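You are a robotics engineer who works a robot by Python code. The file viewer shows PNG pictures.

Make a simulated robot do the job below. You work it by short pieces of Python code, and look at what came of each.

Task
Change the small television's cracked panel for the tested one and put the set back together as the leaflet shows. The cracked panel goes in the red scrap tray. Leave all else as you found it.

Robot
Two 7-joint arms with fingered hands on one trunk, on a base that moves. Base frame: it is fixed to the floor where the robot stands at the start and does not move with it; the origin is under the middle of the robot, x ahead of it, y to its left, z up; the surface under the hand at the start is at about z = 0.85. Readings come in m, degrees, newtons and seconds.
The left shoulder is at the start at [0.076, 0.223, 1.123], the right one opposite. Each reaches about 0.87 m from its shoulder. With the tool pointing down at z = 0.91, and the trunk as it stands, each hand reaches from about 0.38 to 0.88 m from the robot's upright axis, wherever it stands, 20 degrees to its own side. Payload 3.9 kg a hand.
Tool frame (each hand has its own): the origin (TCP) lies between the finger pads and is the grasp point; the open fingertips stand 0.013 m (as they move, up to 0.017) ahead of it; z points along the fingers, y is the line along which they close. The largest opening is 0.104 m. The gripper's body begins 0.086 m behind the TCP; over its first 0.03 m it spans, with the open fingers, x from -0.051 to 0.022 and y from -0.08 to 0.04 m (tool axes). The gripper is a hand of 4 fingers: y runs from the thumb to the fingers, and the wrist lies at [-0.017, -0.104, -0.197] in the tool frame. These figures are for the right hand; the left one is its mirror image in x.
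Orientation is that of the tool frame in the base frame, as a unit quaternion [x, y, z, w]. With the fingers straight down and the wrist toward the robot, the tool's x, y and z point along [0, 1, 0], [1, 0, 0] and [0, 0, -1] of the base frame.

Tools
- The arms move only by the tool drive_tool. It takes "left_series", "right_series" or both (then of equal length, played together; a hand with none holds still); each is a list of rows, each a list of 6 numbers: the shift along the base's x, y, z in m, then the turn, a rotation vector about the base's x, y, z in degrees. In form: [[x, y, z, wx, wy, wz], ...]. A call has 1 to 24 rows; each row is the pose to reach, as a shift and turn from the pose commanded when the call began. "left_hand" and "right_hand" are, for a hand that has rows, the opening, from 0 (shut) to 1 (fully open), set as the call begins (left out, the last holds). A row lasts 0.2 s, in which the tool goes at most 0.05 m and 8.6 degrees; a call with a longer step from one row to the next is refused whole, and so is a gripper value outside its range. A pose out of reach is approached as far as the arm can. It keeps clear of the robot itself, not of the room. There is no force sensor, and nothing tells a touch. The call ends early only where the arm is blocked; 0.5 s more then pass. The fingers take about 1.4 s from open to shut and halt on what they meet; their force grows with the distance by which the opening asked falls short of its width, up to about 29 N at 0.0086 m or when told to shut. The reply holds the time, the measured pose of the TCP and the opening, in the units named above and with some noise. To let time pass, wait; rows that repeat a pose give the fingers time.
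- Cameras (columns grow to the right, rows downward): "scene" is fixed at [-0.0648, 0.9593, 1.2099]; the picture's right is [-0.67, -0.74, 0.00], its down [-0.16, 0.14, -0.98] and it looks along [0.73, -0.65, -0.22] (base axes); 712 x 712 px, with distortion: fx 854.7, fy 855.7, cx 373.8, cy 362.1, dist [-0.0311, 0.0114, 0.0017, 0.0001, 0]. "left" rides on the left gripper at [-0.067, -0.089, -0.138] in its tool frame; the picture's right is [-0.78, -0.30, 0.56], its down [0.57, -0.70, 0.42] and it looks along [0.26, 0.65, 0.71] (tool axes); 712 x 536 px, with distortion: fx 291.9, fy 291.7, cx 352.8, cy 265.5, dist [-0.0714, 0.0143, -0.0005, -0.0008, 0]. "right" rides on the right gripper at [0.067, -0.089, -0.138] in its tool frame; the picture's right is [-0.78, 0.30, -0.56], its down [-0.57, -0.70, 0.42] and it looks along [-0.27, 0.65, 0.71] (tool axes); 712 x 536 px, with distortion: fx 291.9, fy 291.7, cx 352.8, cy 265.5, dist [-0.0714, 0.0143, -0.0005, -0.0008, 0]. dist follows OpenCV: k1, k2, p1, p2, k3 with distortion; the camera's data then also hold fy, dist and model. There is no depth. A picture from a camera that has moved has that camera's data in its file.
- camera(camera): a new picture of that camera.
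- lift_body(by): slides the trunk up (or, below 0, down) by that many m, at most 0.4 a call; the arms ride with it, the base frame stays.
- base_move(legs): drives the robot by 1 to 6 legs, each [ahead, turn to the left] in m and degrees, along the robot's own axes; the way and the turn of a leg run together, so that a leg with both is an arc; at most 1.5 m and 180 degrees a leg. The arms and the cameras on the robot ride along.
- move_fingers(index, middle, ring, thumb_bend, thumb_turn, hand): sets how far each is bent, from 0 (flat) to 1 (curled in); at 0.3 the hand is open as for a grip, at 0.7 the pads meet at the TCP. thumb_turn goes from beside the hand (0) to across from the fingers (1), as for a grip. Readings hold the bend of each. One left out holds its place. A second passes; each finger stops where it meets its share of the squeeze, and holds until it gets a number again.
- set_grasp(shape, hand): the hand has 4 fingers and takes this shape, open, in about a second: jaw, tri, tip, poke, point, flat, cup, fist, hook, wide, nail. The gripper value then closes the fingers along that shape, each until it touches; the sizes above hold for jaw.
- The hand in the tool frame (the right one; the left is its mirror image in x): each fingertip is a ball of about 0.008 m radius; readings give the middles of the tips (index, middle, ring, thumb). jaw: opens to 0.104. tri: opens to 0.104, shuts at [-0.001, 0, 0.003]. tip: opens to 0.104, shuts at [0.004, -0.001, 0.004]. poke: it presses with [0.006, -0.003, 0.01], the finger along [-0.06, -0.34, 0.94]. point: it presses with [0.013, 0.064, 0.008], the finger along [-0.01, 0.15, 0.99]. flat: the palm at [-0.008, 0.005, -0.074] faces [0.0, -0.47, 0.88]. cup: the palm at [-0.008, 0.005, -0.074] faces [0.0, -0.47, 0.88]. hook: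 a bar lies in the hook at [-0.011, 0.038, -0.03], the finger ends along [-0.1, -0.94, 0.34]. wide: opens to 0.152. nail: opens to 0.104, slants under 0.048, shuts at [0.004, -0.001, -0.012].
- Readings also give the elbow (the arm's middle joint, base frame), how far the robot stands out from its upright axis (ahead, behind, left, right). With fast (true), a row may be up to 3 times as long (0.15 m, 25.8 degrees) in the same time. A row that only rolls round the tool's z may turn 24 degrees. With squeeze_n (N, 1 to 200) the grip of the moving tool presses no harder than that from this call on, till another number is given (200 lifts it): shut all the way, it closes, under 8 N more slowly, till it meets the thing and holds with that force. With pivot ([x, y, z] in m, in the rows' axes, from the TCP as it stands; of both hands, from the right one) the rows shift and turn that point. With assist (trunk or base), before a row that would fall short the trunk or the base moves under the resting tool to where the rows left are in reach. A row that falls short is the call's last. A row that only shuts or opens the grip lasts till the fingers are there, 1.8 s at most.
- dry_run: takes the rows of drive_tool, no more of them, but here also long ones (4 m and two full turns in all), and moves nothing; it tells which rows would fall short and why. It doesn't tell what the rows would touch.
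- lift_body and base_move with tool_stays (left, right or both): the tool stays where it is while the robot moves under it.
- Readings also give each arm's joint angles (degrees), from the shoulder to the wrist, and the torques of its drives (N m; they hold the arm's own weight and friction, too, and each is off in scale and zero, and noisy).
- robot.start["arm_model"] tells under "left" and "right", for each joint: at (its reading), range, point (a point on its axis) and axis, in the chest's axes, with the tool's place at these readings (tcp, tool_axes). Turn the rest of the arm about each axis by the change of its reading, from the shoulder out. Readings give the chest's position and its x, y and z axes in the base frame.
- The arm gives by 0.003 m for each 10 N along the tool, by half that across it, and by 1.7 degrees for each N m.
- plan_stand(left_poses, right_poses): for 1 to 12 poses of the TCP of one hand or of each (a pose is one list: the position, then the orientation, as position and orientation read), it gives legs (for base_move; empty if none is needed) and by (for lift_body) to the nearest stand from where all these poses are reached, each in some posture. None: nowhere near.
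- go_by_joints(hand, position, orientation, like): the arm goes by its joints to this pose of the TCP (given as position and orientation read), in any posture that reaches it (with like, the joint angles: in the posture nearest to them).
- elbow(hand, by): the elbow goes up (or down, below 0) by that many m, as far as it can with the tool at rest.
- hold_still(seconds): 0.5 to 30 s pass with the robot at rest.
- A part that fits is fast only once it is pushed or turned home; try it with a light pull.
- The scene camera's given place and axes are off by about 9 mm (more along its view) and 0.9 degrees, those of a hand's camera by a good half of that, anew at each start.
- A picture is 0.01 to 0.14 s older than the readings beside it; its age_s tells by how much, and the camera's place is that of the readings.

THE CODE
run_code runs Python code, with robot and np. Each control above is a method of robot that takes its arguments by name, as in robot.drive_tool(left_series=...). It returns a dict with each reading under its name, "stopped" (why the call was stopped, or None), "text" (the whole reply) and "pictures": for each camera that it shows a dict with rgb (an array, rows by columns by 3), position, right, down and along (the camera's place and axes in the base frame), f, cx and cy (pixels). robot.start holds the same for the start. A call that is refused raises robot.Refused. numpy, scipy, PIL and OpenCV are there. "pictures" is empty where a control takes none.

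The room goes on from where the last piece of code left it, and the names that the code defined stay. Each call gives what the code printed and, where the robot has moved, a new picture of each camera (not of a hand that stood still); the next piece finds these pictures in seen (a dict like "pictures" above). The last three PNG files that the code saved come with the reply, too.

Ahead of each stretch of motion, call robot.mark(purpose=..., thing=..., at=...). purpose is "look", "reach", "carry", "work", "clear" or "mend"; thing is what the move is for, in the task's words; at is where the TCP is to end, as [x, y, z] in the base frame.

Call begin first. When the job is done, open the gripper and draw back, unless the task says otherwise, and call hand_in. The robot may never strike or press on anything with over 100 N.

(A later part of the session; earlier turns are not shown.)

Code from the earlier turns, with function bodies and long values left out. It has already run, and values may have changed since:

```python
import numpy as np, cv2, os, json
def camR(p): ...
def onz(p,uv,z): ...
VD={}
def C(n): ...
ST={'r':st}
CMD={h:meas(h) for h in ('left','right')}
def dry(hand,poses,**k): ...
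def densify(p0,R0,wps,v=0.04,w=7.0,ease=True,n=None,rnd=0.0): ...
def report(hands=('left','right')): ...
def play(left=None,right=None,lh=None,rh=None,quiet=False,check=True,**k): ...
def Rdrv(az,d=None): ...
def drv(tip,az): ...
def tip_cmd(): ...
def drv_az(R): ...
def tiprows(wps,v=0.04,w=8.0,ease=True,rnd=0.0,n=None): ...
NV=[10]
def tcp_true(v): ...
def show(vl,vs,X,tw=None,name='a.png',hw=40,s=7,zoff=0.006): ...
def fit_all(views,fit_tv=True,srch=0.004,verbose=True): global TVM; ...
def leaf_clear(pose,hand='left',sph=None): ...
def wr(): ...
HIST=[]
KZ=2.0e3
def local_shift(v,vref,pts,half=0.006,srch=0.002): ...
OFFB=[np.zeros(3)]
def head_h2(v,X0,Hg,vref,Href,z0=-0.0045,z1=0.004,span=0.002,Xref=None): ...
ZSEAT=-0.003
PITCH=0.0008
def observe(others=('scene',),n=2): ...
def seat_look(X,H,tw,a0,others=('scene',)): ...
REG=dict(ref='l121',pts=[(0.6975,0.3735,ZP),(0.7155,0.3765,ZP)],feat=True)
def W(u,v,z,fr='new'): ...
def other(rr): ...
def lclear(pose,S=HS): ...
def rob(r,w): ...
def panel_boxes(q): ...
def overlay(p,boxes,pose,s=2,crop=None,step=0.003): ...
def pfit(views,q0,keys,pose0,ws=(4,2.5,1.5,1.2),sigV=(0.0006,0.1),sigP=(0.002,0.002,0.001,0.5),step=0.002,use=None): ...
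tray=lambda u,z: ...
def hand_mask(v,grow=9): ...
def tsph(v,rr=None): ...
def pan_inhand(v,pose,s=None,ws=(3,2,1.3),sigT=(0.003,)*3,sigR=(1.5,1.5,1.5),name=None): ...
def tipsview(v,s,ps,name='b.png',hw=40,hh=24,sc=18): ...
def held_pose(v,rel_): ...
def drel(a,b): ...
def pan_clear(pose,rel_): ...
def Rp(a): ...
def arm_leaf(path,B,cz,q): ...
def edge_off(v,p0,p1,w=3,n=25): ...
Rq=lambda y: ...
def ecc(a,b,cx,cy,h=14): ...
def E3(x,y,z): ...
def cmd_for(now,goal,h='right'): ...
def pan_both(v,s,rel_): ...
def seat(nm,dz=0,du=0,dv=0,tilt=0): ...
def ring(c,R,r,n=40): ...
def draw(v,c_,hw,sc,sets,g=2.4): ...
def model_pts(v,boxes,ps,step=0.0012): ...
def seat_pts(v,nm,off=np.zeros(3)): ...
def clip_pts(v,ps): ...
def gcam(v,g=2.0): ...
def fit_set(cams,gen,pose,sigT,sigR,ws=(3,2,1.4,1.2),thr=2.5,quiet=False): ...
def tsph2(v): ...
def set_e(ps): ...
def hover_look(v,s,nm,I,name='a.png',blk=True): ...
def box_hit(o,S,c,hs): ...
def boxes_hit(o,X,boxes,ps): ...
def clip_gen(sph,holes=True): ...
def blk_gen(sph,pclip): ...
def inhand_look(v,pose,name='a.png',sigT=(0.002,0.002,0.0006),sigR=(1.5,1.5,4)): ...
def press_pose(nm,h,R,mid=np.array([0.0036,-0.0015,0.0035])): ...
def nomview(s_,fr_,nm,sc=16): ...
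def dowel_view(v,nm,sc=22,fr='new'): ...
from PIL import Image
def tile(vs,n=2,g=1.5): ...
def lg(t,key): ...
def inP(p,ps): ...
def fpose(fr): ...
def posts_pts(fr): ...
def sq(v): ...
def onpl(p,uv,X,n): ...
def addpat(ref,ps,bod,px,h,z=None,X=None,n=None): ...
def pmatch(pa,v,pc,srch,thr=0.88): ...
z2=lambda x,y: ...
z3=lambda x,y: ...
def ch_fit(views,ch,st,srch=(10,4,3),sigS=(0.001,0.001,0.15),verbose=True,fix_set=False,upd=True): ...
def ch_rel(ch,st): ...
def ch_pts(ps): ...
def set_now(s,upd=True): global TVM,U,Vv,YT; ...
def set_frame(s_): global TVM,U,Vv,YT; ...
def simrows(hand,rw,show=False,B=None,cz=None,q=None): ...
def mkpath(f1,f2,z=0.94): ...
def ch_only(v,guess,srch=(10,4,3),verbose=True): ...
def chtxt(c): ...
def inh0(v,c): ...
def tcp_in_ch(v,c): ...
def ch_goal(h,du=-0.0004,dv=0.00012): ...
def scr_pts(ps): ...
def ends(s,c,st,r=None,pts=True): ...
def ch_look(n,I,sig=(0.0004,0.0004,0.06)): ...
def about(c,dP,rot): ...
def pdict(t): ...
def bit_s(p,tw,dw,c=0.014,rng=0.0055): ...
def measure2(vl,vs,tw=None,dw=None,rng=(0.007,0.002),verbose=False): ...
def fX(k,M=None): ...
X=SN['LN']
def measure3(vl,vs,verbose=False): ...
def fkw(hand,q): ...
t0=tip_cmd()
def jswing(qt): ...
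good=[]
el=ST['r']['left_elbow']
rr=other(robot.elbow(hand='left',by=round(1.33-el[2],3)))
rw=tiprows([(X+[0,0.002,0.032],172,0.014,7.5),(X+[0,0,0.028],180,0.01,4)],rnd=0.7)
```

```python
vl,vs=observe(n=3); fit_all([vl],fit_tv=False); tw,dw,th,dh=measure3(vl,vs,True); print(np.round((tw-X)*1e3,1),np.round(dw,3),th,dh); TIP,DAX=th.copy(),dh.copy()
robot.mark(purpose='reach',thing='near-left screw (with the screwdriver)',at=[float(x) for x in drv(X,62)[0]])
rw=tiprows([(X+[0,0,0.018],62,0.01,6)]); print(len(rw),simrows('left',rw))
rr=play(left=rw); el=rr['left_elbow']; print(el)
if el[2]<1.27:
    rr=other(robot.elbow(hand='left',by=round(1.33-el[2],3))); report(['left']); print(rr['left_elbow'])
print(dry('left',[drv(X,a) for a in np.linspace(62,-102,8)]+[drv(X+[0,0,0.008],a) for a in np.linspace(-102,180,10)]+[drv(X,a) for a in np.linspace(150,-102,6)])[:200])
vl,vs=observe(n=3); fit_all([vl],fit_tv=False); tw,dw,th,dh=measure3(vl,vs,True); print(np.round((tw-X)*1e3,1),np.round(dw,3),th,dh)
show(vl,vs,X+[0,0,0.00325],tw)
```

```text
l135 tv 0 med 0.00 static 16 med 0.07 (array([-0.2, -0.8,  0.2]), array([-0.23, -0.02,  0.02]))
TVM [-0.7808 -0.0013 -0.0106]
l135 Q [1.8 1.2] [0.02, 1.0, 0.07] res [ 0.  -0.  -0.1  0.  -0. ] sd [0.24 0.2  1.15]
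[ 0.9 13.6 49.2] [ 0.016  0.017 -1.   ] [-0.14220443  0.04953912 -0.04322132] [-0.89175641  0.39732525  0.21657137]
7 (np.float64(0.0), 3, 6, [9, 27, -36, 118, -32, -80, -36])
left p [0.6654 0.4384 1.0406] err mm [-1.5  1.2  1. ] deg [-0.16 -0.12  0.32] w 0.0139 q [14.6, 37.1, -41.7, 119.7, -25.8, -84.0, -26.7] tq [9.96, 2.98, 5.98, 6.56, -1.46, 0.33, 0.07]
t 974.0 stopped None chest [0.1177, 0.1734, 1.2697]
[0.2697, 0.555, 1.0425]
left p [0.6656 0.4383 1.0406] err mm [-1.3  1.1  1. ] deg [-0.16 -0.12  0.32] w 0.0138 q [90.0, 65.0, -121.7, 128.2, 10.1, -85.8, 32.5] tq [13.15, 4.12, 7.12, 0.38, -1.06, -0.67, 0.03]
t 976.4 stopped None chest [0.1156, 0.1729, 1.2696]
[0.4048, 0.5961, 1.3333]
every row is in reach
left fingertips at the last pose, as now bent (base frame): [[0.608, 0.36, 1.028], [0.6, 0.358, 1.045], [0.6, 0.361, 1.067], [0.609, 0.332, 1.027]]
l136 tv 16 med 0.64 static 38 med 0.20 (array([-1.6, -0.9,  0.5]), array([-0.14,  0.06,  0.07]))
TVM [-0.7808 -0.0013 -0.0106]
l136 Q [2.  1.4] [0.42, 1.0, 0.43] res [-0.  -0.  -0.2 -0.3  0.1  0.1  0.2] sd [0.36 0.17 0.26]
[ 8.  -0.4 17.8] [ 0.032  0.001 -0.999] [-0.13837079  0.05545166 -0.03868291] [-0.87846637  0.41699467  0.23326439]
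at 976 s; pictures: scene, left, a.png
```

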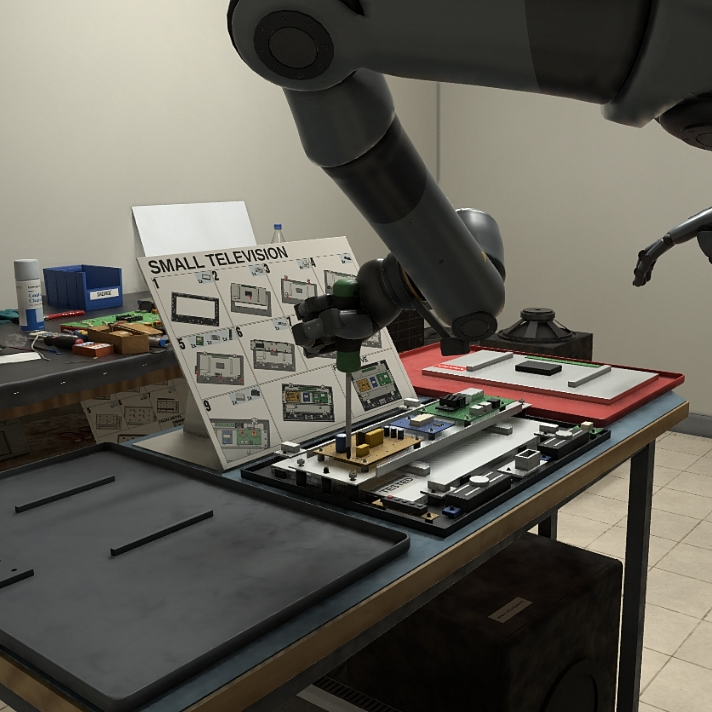

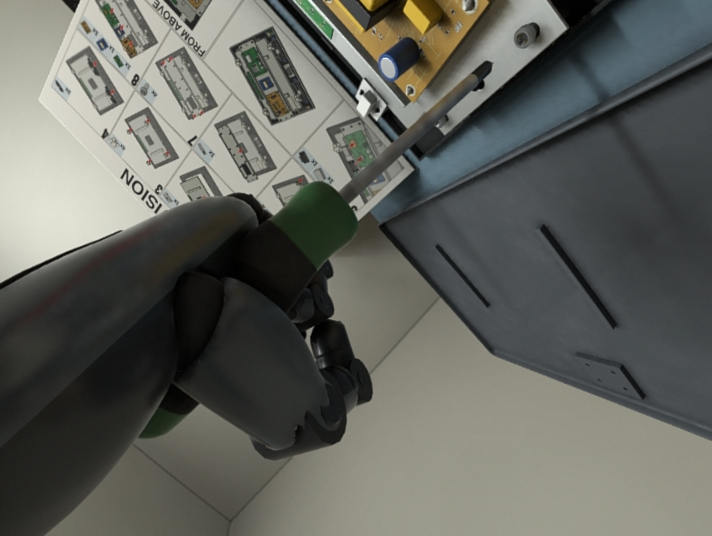

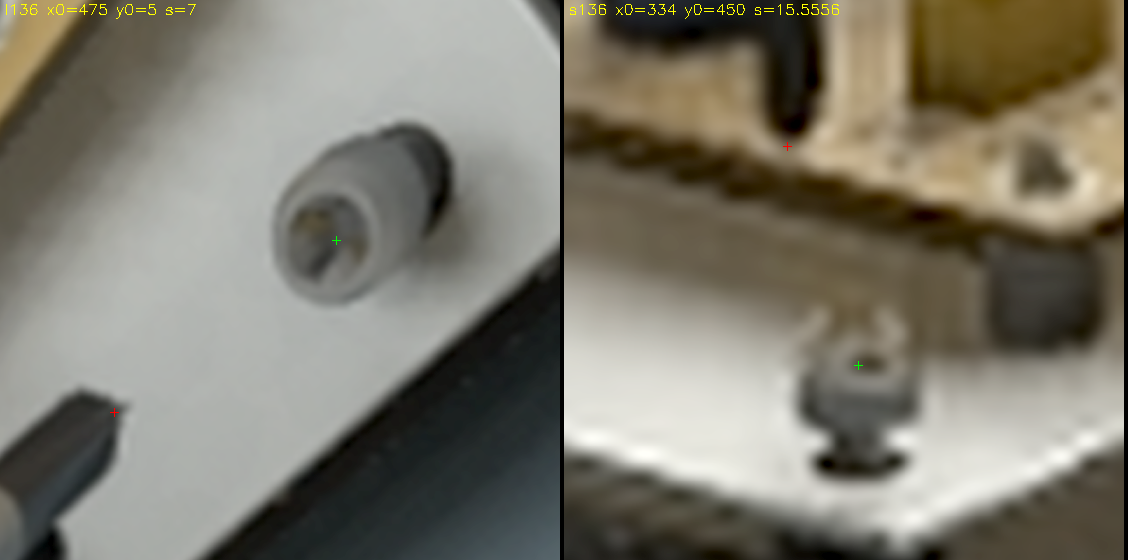

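```python
NV[0]=300
def pin(vl,px,P):
    """shift the left view so that point P shows at pixel px"""
    d=onz(C(vl),px,P[2])-P; VD[vl]=VD[vl]+np.r_[camR(C(vl))@(-d*[1,1,0]),0,0,0]; return np.round(d*1e3,2)
def look2(upd=True,n=2,verbose=False):
    global TIP,DAX
    vl,vs=observe(n=n); tw,dw,th,dh=measure3(vl,vs,verbose)
    if upd: TIP,DAX=th.copy(),dh.copy()
    return vl,vs,tw,dw
def look_tip(others=('scene',)):
    vl,vs,tw,dw=look2(False); return vl,vs,tw
print(pin(vl,(521.2,38.4),X+[0,0,0.00325]))
tw,dw,th,dh=measure3(vl,vs,True); TIP,DAX=th.copy(),dh.copy(); print(np.round((tw-X)*1e3,1),th,np.round((tip_cmd()-tw)*1e3,1))
REG['ref']=vl; REG['pts']=[tuple(W(-0.036,0.170,0.8925)),tuple(W(-0.0,0.170,0.8925)),tuple(W(0.03,0.171,0.8925)),tuple(W(-0.018,0.165,0.8925))]
H=0.00325; off=tip_cmd()-tw
rr=play(left=tiprows([(X+off*[0.7,0.7,1]+[0,0,H+0.005],62,0.005,1.5)]))
vl,vs,tw,dw=look2(verbose=True); print(np.round((tw-X)*1e3,1),np.round(dw,3),TIP,local_shift(vl,REG['ref'],REG['pts'],half=0.003))
show(vl,vs,X+[0,0,H],tw)
```

```text
[ 0.44 -0.48  0.  ]
l136 Q [2.  1.4] [0.42, 1.0, 0.43] res [-0.  -0.  -0.3 -0.5  0.1  0.1  0.3] sd [0.36 0.17 0.26]
[ 7.4  0.1 18.1] [-0.13824267  0.0552492  -0.03881892] [0.8 0.7 0.3]
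left p [0.6609 0.4387 1.0291] err mm [-2.6  1.5  0.7] deg [-0.29 -0.26  0.2 ] w 0.0137 q [89.8, 64.8, -122.7, 128.2, 10.2, -84.6, 32.9] tq [12.77, 3.65, 7.35, 0.3, -1.15, -0.64, 0.01]
t 977.7 stopped None chest [0.1155, 0.1732, 1.2698]
l301 Q [2.  1.3] [0.41, 1.0, 0.53] res [ 0.1 -0.   0.3 -0.3 -0.2  0.1 -0.1] sd [0.36 0.17 0.27]
[-0.1 -0.1  8.1] [ 0.001 -0.012 -1.   ] [-0.13827859  0.05646762 -0.03885207] [[ 0.01613426 -0.15417404  0.96857691]
 [ 0.00487156 -0.01445351  0.99409938]
 [-0.13739109 -0.01330585  0.99241638]]
at 978 s; pictures: scene, left, a.png
```

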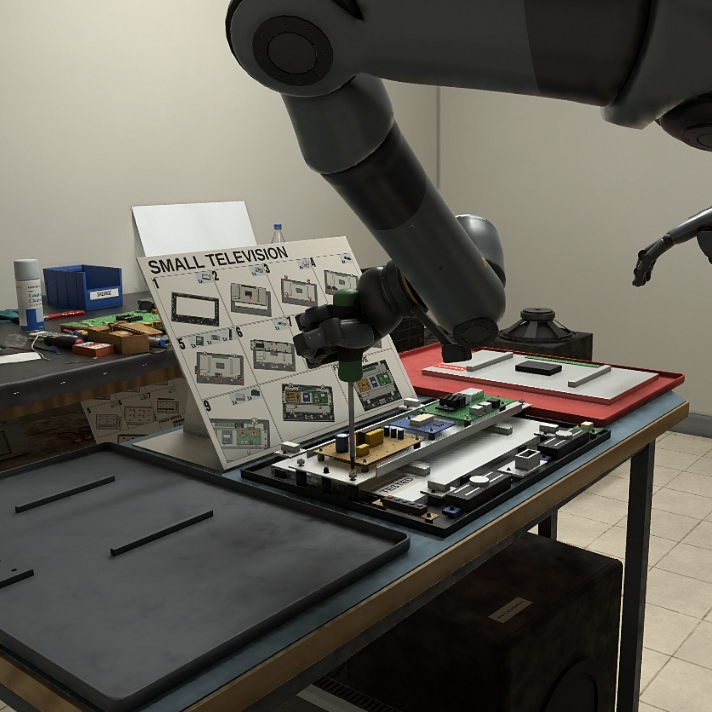

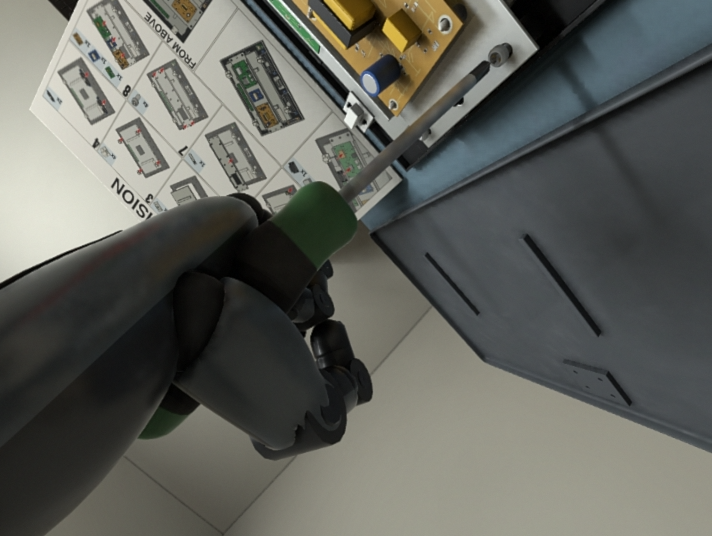

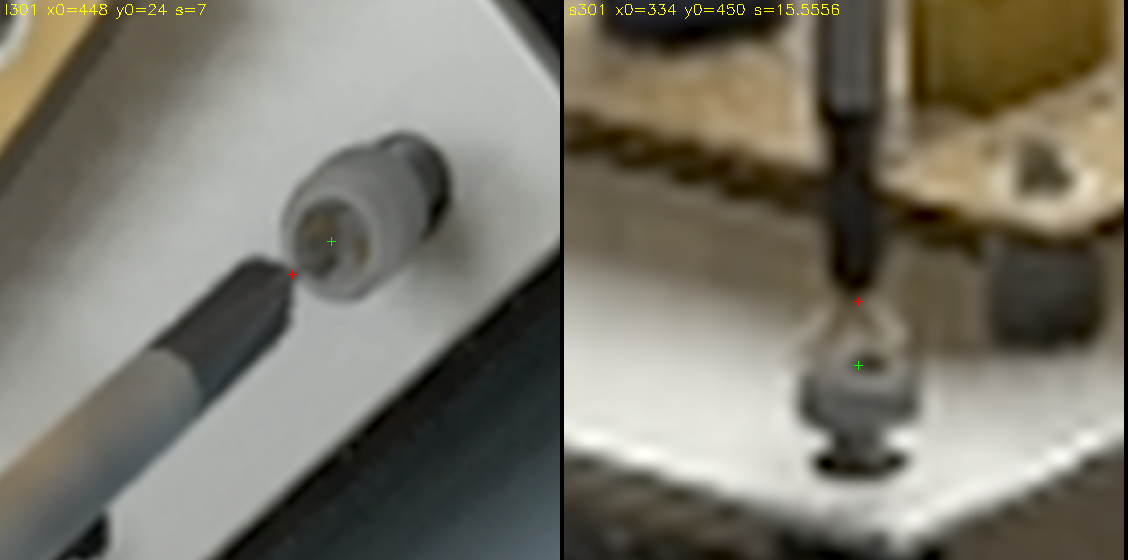

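```python
FFW={}
def cw_rows(X,H0,a0,b0,b1,o0,o1,Fdes,wmax=8.4,slack=0):
    N=int(np.ceil(abs(b1-b0)/wmax)); w=np.ones(N)
    if N>=4 and abs(b1-b0)/(N-0.6)<8.55: w[0]=0.7; w[-1]=0.7
    out=[]
    for t_ in np.cumsum(w)/w.sum():
        a=b0+(b1-b0)*t_; k=min(1,abs(a-b0)/min(abs(b1-b0),70)); h=max(H0+PITCH*(a-a0)/360,0)
        out.append(drv(X+o0+(o1-o0)*k+[0,0,h+ZSEAT-Fdes/KZ],a))
    return out
def stroke_cw(X,H,tw,a0,edges,Fdes=4.5,key=None,mzmax=0.45,gain=0.5):
    """one clockwise stroke with the bit seated; the load is read at each edge and trims the path"""
    Fw,_=wr(); t0=tip_cmd(); e=(tw-X)*[1,1,0]; inn=np.linalg.norm(e)<0.0011
    oz=t0[2]-(tw[2]-max(Fw[2],0)/KZ); o=(t0-X)*[1,1,0]+(Fw*[1,1,0]/2400 if inn else -e)+[0,0,oz]; pre=[]
    if not inn: pre=[drv(np.r_[(X+o)[:2],tw[2]+oz-0.0002],a0)]
    ff=FFW.setdefault(key,{}); log=[]; b0=a0; tight=False
    for b1 in edges:
        if abs(b1-b0)<35: o1=o
        elif ff and min(abs(k-b1) for k in ff)<40: o1=ff[min(ff,key=lambda k:abs(k-b1))]
        else: o1=o*[0.3,0.3,1]
        play(pre+cw_rows(X,H,a0,b0,b1,o,o1,Fdes),quiet=True,check=False); pre=[]
        Fw,Mz=wr(); log.append('%d: F %s Mz %.2f'%(b1,np.round(Fw,0),Mz))
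        o=o1+np.clip(gain*np.r_[Fw[:2]/1200,(Fw[2]-Fdes)/KZ],-0.0015,0.0015)
        if abs(b1-b0)>=35: ff[b1]=o
        b0=b1
        if abs(Mz)>mzmax: tight=True; break
    print(' | '.join(log)); ST['o']=o
    return H+PITCH*(b0-a0)/360,b0,tight
robot.mark(purpose='work',thing='near-left screw',at=[float(x) for x in drv(X,62)[0]])
t1=seat_look(X,H,tw,62)
Hx,b1,tight=stroke_cw(X,H,t1,62,[-20,-100],key='LN')
vl,vs,t2,d2=look2(False); print(np.round((t2-X)*1e3,1),np.round(d2,3),Hx)
show(vl,vs,X+[0,0,Hx],t2)
```

```text
seat [-6.9  3.1 -2.2] F [-0.7  0.2  0.6] Mz 0.06
seat [ 0.   0.2 -1.9] F [0.6 0.8 2.8] Mz -0.04
-20: F [ 2. -3.  8.] Mz 0.02 | -100: F [-0. -1.  5.] Mz 0.04
[ 0.4 -0.1 -0.1] [ 0.    -0.019 -1.   ] 0.0028899999999999998
at 985 s; pictures: scene, left, a.png
```

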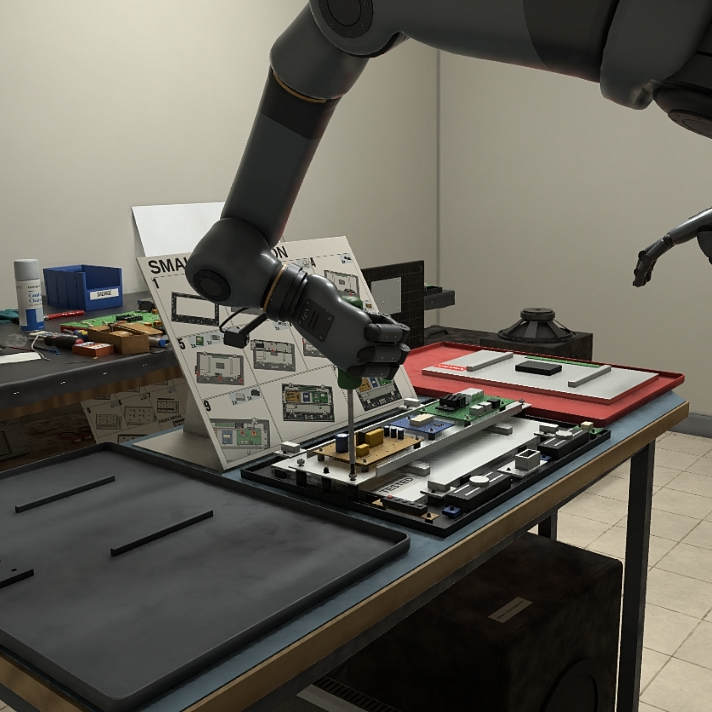

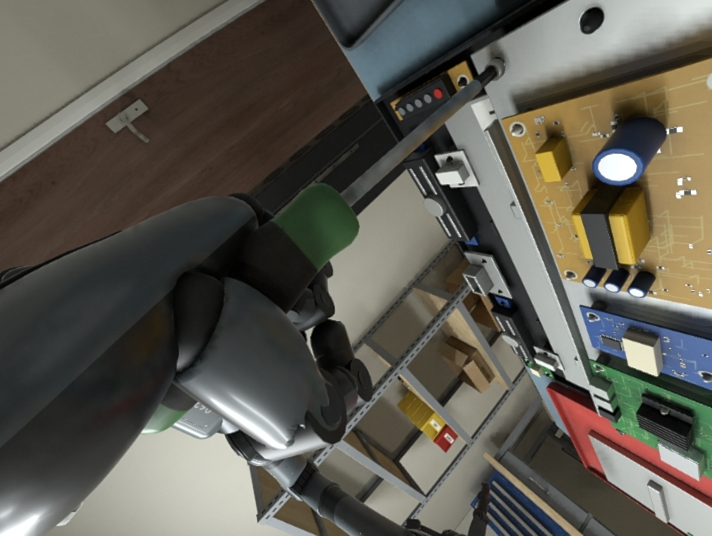

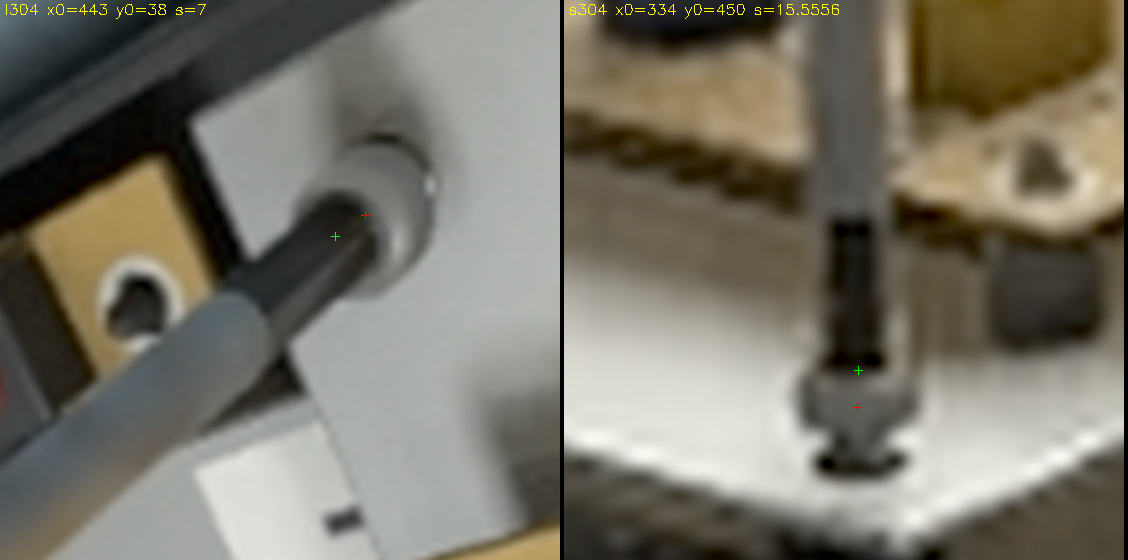

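```python
def swing(X,H,a_from,a_to,up=0.005):
    N=int(np.ceil((abs(a_to-a_from)-2)/8.35))+1; t0=tip_cmd(); top=X+OFFB[0]+[0,0,H+up]; out=[]; sg_=np.sign(a_to-a_from)
    out.append(drv(np.r_[t0[:2],(t0[2]+top[2])/2],a_from+sg_*1.0))
    for i in range(N):
        a=a_from+sg_*2+(a_to-a_from-sg_*2)*i/(N-1); k=min(1,i/(N*0.6)); P=t0*(1-k)+top*k; P[2]=top[2]+(0.0015 if 0<i<N-2 else 0); out.append(drv(P,a))
    a_=a_to-sg_*3; out[-1]=drv(top,a_); out.append(drv(top,a_to))
    play(out,quiet=True)
OFFB[0]=np.zeros(3); A0,A1=180,-100
print('scene H',head_h2('s304',X,Hx,'s301',0.00325,z0=-0.0062,z1=-0.003), 'tight ref',head_h2('s0',W(-.04,.196,.8845,'old2'),0.001,'s301',0.00325,z0=-0.0056,z1=-0.003,Xref=X))
swing(X,Hx,-100,A0); report(['left'])
REG.pop('ref',None)
vl,vs,tw,dw=look2(n=3,verbose=True); print(np.round((tw-X)*1e3,1),np.round(dw,3),TIP)
print('scene H',head_h2(vs[0],X,Hx,'s301',0.00325,z0=-0.0062,z1=-0.003))
show(vl,vs,X+[0,0,Hx],tw)
```

```text
scene H (0.0031400000000000004, 0.0, 0.9804143905639648) tight ref (0.0002999999999999999, -0.00010000000000000005, 0.9049380421638489)
left p [0.5475 0.3867 1.0288] err mm [-1.7  1.4 -0.1] deg [0.13 0.01 0.28] w 0.013 q [100.1, 32.3, -120.8, 77.9, 129.9, -115.1, 87.0] tq [18.82, 4.68, 5.08, -3.62, -0.51, -1.08, 0.06]
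t 994.0 stopped None chest [0.1163, 0.1739, 1.2707]
l305 Q [1.8 1.4] [0.39, 1.0, 0.53] res [ 2.2  0.  -1.4 -1.7  3.   0.   0.9] sd [0.34 0.4  0.24]
[-6.  10.6  7.7] [-0.028  0.049 -0.998] [-0.13231169  0.06360877 -0.034244  ]
scene H (0.0031400000000000004, 0.0, 0.976900577545166)
at 994 s; pictures: scene, left, a.png
```

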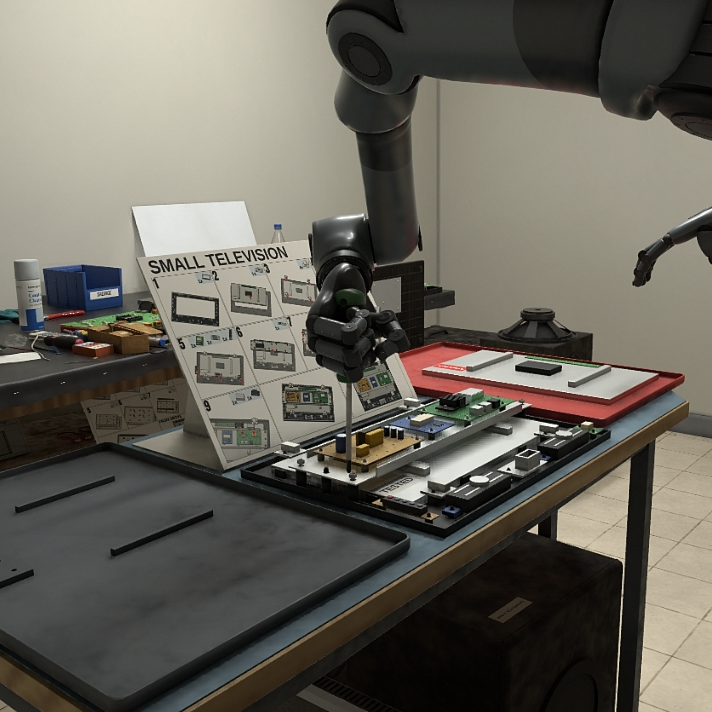

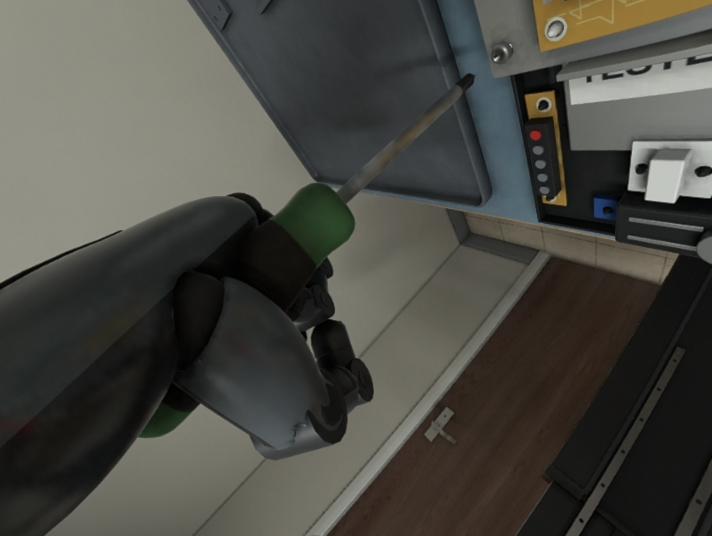

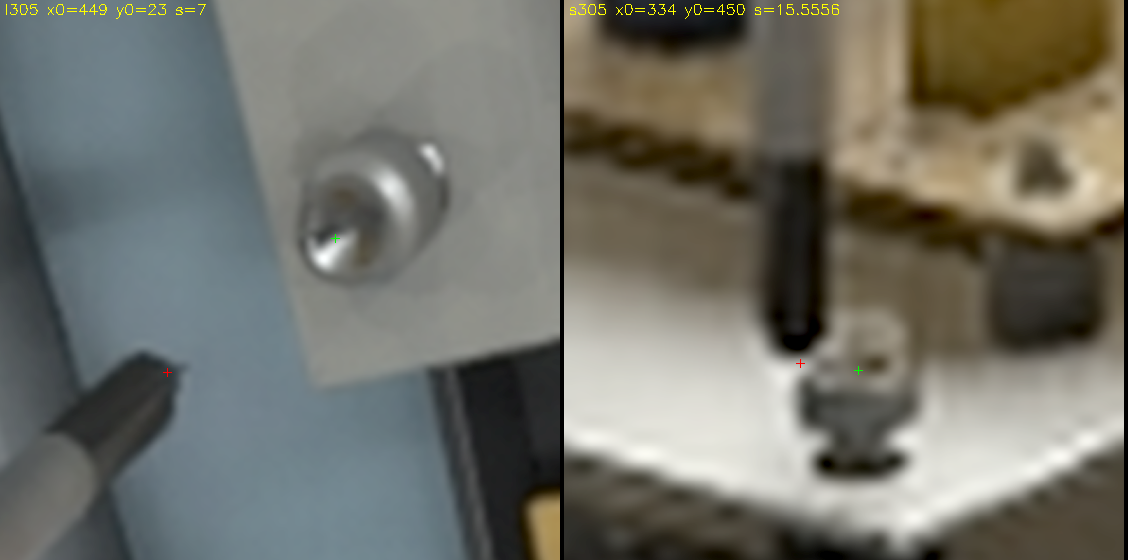

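```python
H=0.0031
print(pin(vl,(498.1,54.4),X+[0,0,H]))
tw,dw,th,dh=measure3(vl,vs,True); TIP,DAX=th.copy(),dh.copy(); print(np.round((tw-X)*1e3,1),th,dh)
REG['ref']=vl; REG['pts']=[tuple(onz(C(vl),p_,z_)) for p_,z_ in [((555,28),0.8935),((544,49),0.8925),((544,104),0.862),((536,135),0.868)]]; LREF=(vl,H)
A0=177
def aim(X,H,tw,a0,up=0.0045):
    """re-aim in the air if the driver has shifted; returns the tip as last seen"""
    for i in range(3):
        if np.linalg.norm((tw-X)[:2])<0.004: break
        off=tip_cmd()-tw; play(tiprows([(X+off*[0.8,0.8,1]+[0,0,H+up],a0)],v=0.005,w=2.5),quiet=True); vl,vs,tw,dw=look2(); print('  re-aimed',np.round((tw-X)*1e3,1),np.round(TIP,4))
    return tw
print(dry('left',[drv(X+[0,0,0.008],A0)]+[drv(X,a) for a in np.linspace(A0,-104,12)]+[drv(X+[0,0,0.008],a) for a in np.linspace(-80,A0,10)])[:200])
tw=aim(X,H,tw,A0)
t1=seat_look(X,H,tw,A0)
Hx,b1,tight=stroke_cw(X,H,t1,A0,[85,-10,-100],key='LN')
vl,vs,t2,d2=look2(False); print(np.round((t2-X)*1e3,1),np.round(d2,3),Hx,tcp_true(vl)[1].T@(t2-tcp_true(vl)[0]))
print('scene H',head_h2(vs[0],X,Hx,'s301',0.00325,z0=-0.0062,z1=-0.003))
show(vl,vs,X+[0,0,Hx],t2)
```

```text
[ 0.98 -1.07  0.  ]
l305 Q [1.8 1.4] [0.39, 1.0, 0.53] res [ 2.1  0.  -1.5 -1.7  2.9  0.1  0.9] sd [0.34 0.4  0.24]
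[-7.  11.6  8. ] [-0.13205731  0.06331463 -0.03438399] [-0.84910961  0.46160779  0.25677057]
every row is in reach
left fingertips at the last pose, as now bent (base frame): [[0.602, 0.381, 1.034], [0.597, 0.387, 1.052], [0.599, 0.392, 1.072], [0.574, 0.375, 1.033]]
Traceback (most recent call last):
  File "code387", line 13, in <module>
    tw=aim(X,H,tw,A0)
  File "code387", line 10, in aim
    off=tip_cmd()-tw; play(tiprows([(X+off*[0.8,0.8,1]+[0,0,H+up],a0)],v=0.005,w=2.5),quiet=True); vl,vs,tw,dw=look2(); print('  re-aimed',np.round((tw-X)*1e3,1),np.round(TIP,4))
                      ~~~~^^^^^^^^^^^^^^^^^^^^^^^^^^^^^^^^^^^^^^^^^^^^^^^^^^^^^^^^^^^^^^^^^^^^^^^
  File "code16", line 10, in play
    if 'fall short' in tx: raise RuntimeError(tx)
                           ^^^^^^^^^^^^^^^^^^^^^^
RuntimeError: left hand would fall short: row 11, 12, 13, 14, 15, 16, 17, 18, 19, 20, 21, 22, 23, 24 (row 11: joint 5, 7 at its end (1 is at the shoulder); short by 0.006 m and 5.0 degrees; another posture of the arm reaches the last pose; with assist the robot looks for a place from which the rows are in reach)
left fingertips at the last pose, as now bent (base frame): [[0.603, 0.379, 1.035], [0.599, 0.384, 1.053], [0.601, 0.39, 1.073], [0.575, 0.373, 1.034]]
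at 994 s; pictures: scene
```

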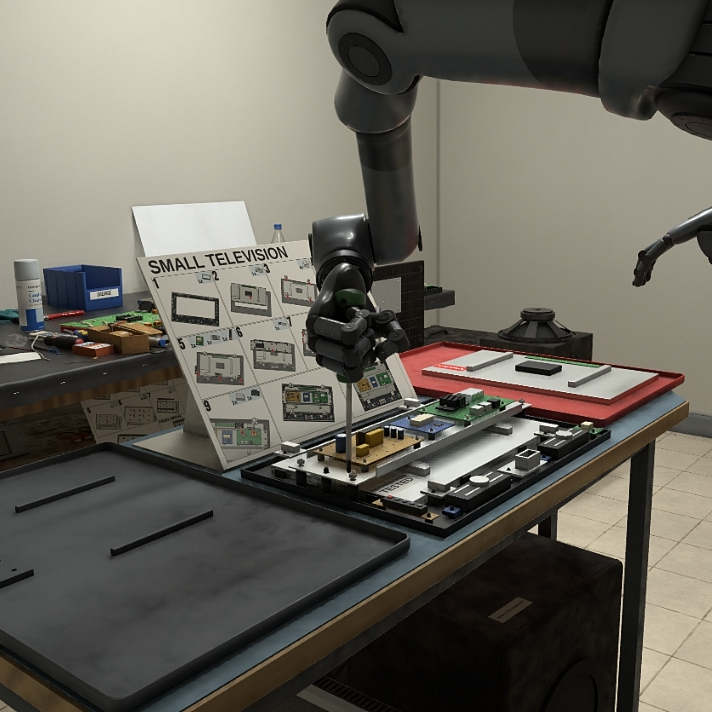

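```python
def tiprows(wps,v=0.04,w=8.0,ease=True,rnd=0.0,n=None):
    """way points (tip xyz, az[, v[, w]]): the tip runs straight, the driver stays upright"""
    p0,R0=CMD['left']; a=drv_az(R0); full=[]
    if a<-150: a+=360
    for wp in wps:
        k=max(1,int(np.ceil(abs(wp[1]-a)/60))); pa=np.array(full[-1][0]) if full else p0+R0@TIP
        for i in range(1,k+1): full.append((pa+(np.array(wp[0],float)-pa)*i/k,Rdrv(a+(wp[1]-a)*i/k))+tuple(wp[2:]))
        a=wp[1]
    return [(p-R@TIP,R) for p,R in densify(p0+R0@TIP,R0,full,v=v,w=w,ease=ease,rnd=rnd,n=n)]
print(drv_az(CMD['left'][1]),len(tiprows([(X+[0,0,H+0.005],A0)],v=0.005,w=2.5)))
tw=aim(X,H,tw,A0)
t1=seat_look(X,H,tw,A0)
Hx,b1,tight=stroke_cw(X,H,t1,A0,[85,-10,-100],key='LN')
vl,vs,t2,d2=look2(False); print(np.round((t2-X)*1e3,1),np.round(d2,3),Hx,tcp_true(vl)[1].T@(t2-tcp_true(vl)[0]))
print('scene H',head_h2(vs[0],X,Hx,'s301',0.00325,z0=-0.0062,z1=-0.003))
show(vl,vs,X+[0,0,Hx],t2)
```

```text
-179.17824360518426 3
  re-aimed [-0.8  1.2  7.2] [-0.1316  0.0629 -0.0348]
seat [-0.9  0.6 -2.9] F [-0.4  0.   1.2] Mz 0.03
85: F [2. 1. 6.] Mz -0.05 | -10: F [ 1.  0. 12.] Mz 0.03 | -100: F [ 0. -1. 11.] Mz 0.05
[ 0.4 -0.4 -0.9] [-0.003 -0.012 -1.   ] 0.0024844444444444445 [-0.13351425  0.06192285 -0.03091036]
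scene H (0.0027844444444444444, -0.00010000000000000005, 0.9238619804382324)
at 1005 s; pictures: scene, left, a.png
```

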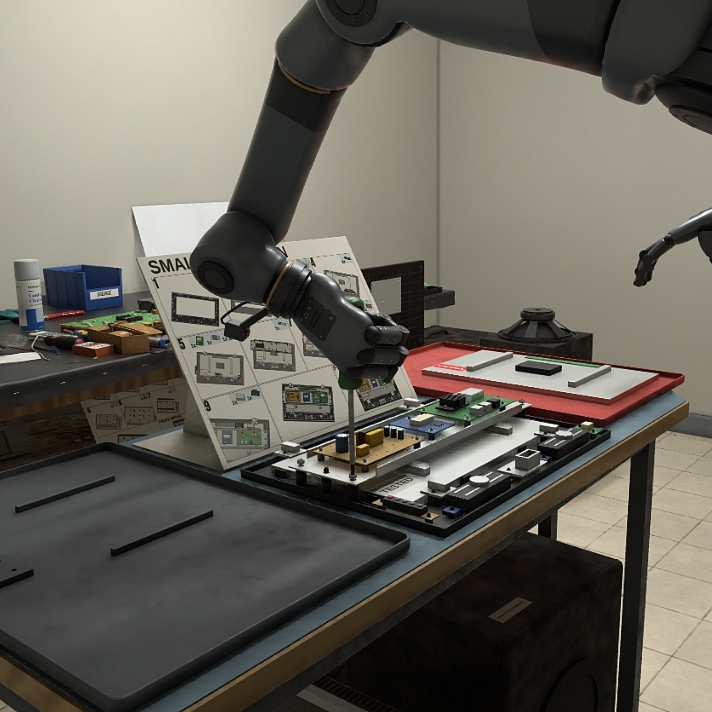

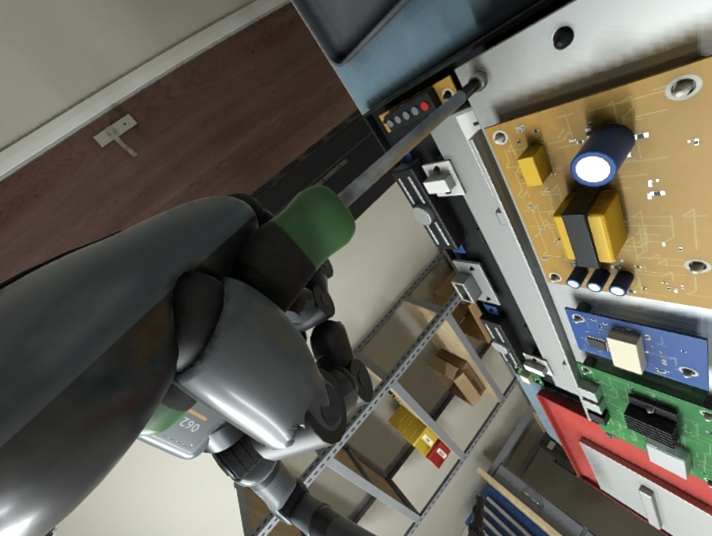

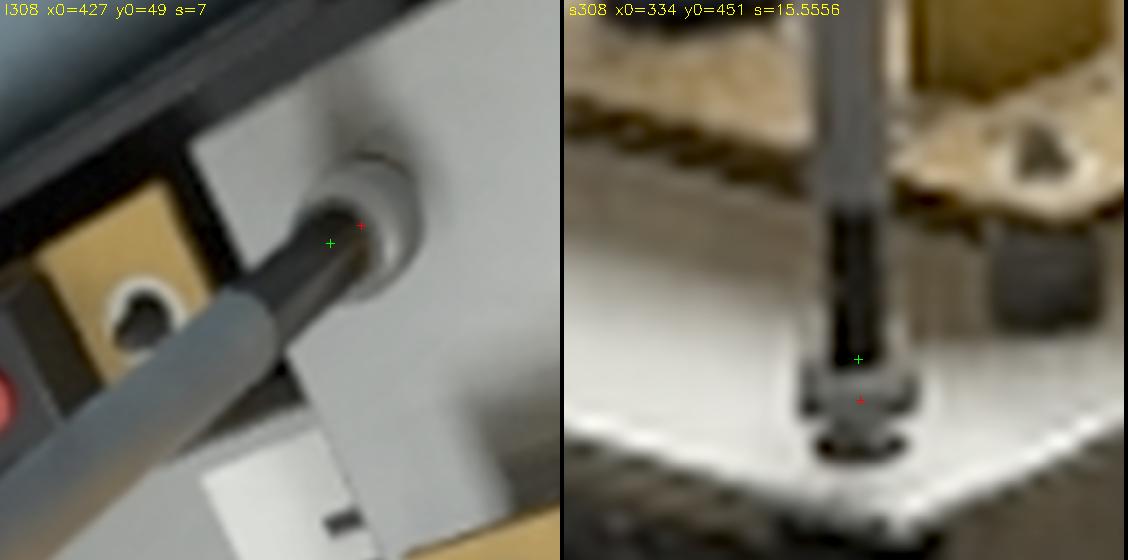

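```python
def hleft(vl,Hx,z0=-0.0062,z1=-0.0026): return head_h2(vl,X,Hx,LREF[0],LREF[1],z0=z0,z1=z1,span=0.0012)
def back_and_look(Hx,b1,A0):
    swing(X,Hx,b1,A0); vl,vs,tw,dw=look2(); OFFB[0]=(tip_cmd()-tw)*[1,1,0]*0.7
    h,lat,q=hleft(vl,Hx); h2,lat2,q2=hleft(vl,Hx,-0.003,0.003)
    print('  ',vl,'H %.2f (q %.2f) top %.2f (q %.2f) expected %.2f'%(h*1e3,q,h2*1e3,q2,Hx*1e3),'tip-X',np.round((tw-X)*1e3,1),'TIP',np.round(TIP,4),'t',ST['r']['time_s']); HIST.append((vl,h))
    return (h if q>0.88 and abs(h-Hx)<0.0007 else Hx),tw,vl,vs
H,tw,vl,vs=back_and_look(Hx,b1,A0); im0=show(vl,vs,X+[0,0,H],tw,name=None)
tw=aim(X,H,tw,A0); t1=seat_look(X,H,tw,A0)
Hx,b1,tight=stroke_cw(X,H,t1,A0,[85,-10,-102],Fdes=3.5,key='LN')
vl,vs,t2,d2=look2(False); print(np.round((t2-X)*1e3,1),Hx)
Image.fromarray(np.vstack([im0,show(vl,vs,X+[0,0,Hx],t2,name=None)])).save('/tmp/a.png')
```

```text
l309 H 2.48 (q 0.98) top 2.58 (q 0.95) expected 2.48 tip-X [-2.9  0.   4.1] TIP [-0.1345  0.0599 -0.0324] t 1013.0
seat [-0.4  0.3 -1.6] F [-0.2  0.1 -0.4] Mz 0.08
85: F [1. 1. 2.] Mz 0.00 | -10: F [-2.  1.  4.] Mz -0.08 | -102: F [ 0. -1.  4.] Mz 0.02
[ 0.5 -0.5 -1.2] 0.0018644444444444442
at 1022 s; pictures: scene, a.png
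```

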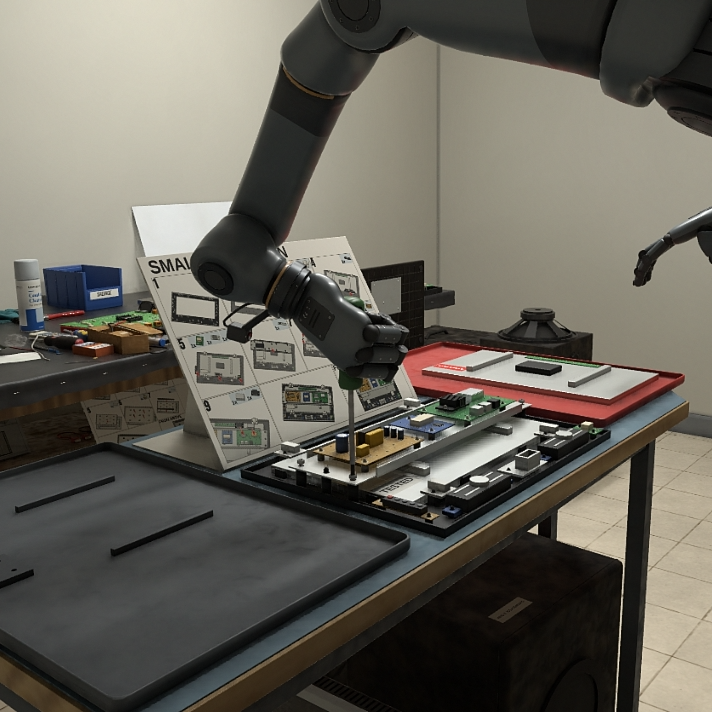

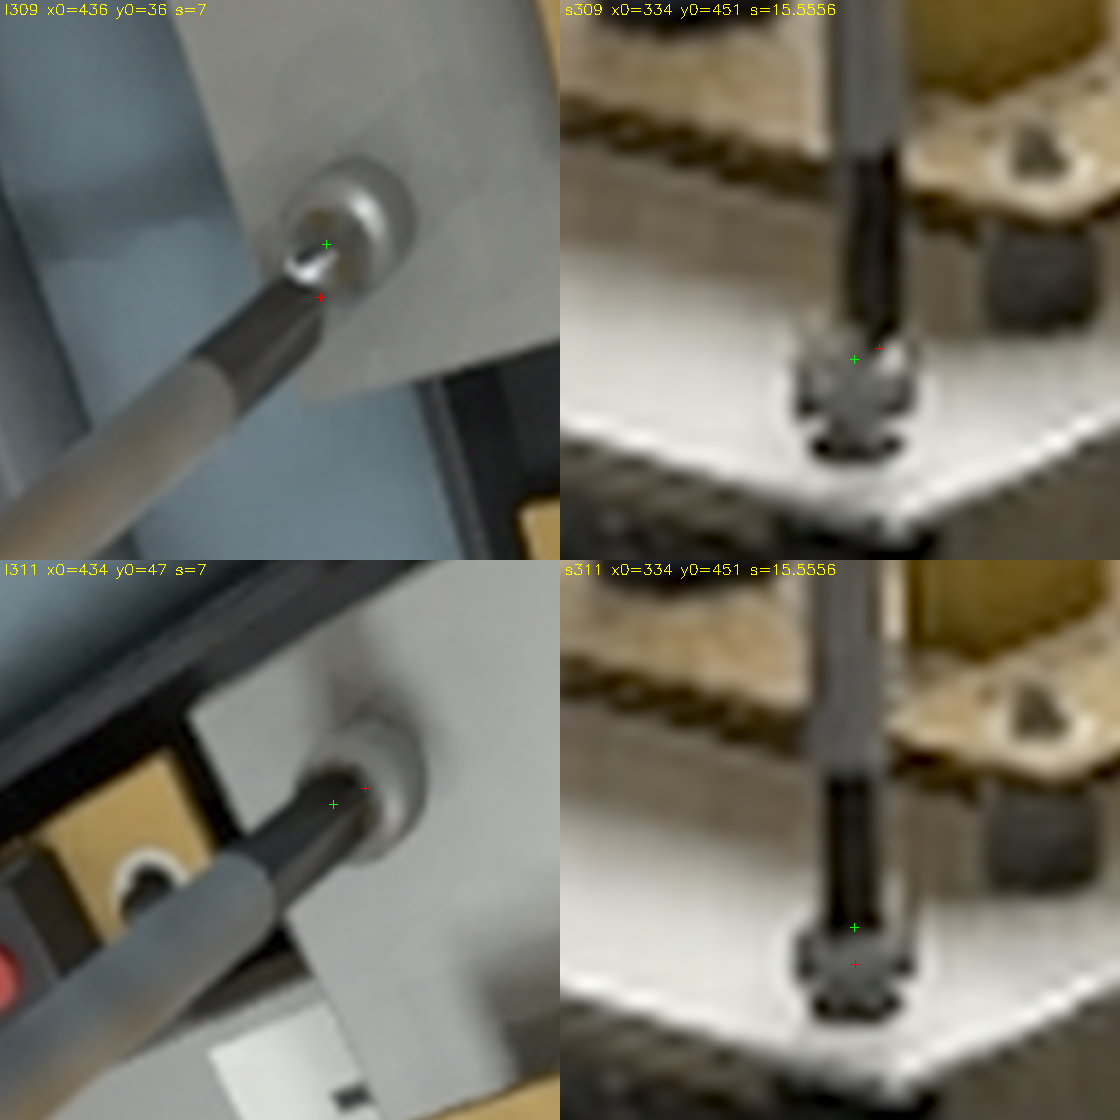

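```python
def end_look(Hx):
    global TIP,DAX
    vl,vs,t2,d2=look2(True); print('   end tip',np.round((t2-X-[0,0,Hx])*1e3,1)); return vl,vs,t2
TIP,DAX=[a.copy() for a in measure3(vl,vs)[2:]]
ims=[]
for i in range(2):
    H,tw,vl,vs=back_and_look(Hx,b1,A0); ims.append(show(vl,vs,X+[0,0,H],tw,name=None))
    tw=aim(X,H,tw,A0); t1=seat_look(X,H,tw,A0)
    Hx,b1,tight=stroke_cw(X,H,t1,A0,[38,-102],Fdes=4,key='LN') if i==0 else stroke_cw(X,H,t1,A0,[38,-40,-102],Fdes=4,key='LN')
    vl,vs,t2=end_look(Hx)
    if tight: break
Image.fromarray(np.vstack(ims)).save('/tmp/a.png'); print(Hx,b1,tight); set_now(vs[0],upd=False)
```

```text
l312 H 2.21 (q 0.99) top 2.46 (q 0.96) expected 1.86 tip-X [-2.2  6.2  8.9] TIP [-0.1316  0.0631 -0.0301] t 1031.0
  re-aimed [ 1.3 -1.8  4.4] [-0.1341  0.061  -0.032 ]
seat [ 1.4 -3.   0.2] F [-0.4 -0.3  3.3] Mz 0.07
seat [-0.6  0.2 -3.1] F [-1.  -0.5  1.3] Mz 0.10
38: F [1. 0. 6.] Mz 0.08 | -102: F [ 0. -1.  1.] Mz -0.03
   end tip [ 0.7 -0.1 -1.9]
   l317 H 1.54 (q 0.70) top 0.64 (q 0.44) expected 1.59 tip-X [ 5.1 -5.9  5.8] TIP [-0.1383  0.0549 -0.0365] t 1050.9
  re-aimed [0.4 0.6 6. ] [-0.1382  0.0553 -0.0366]
seat [-0.5  0.1 -1.8] F [-0.7 -0.2  1.8] Mz 0.03
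38: F [2. 1. 7.] Mz -0.06 | -40: F [-0. -0.  7.] Mz 0.01 | -102: F [-1. -0. -1.] Mz 0.06
   end tip [ 1.1 -0.  -2.8]
0.0009744444444444443 -102 False
set shift mm [-0.    0.04] deg 0.012
at 1061 s; pictures: scene, a.png
```

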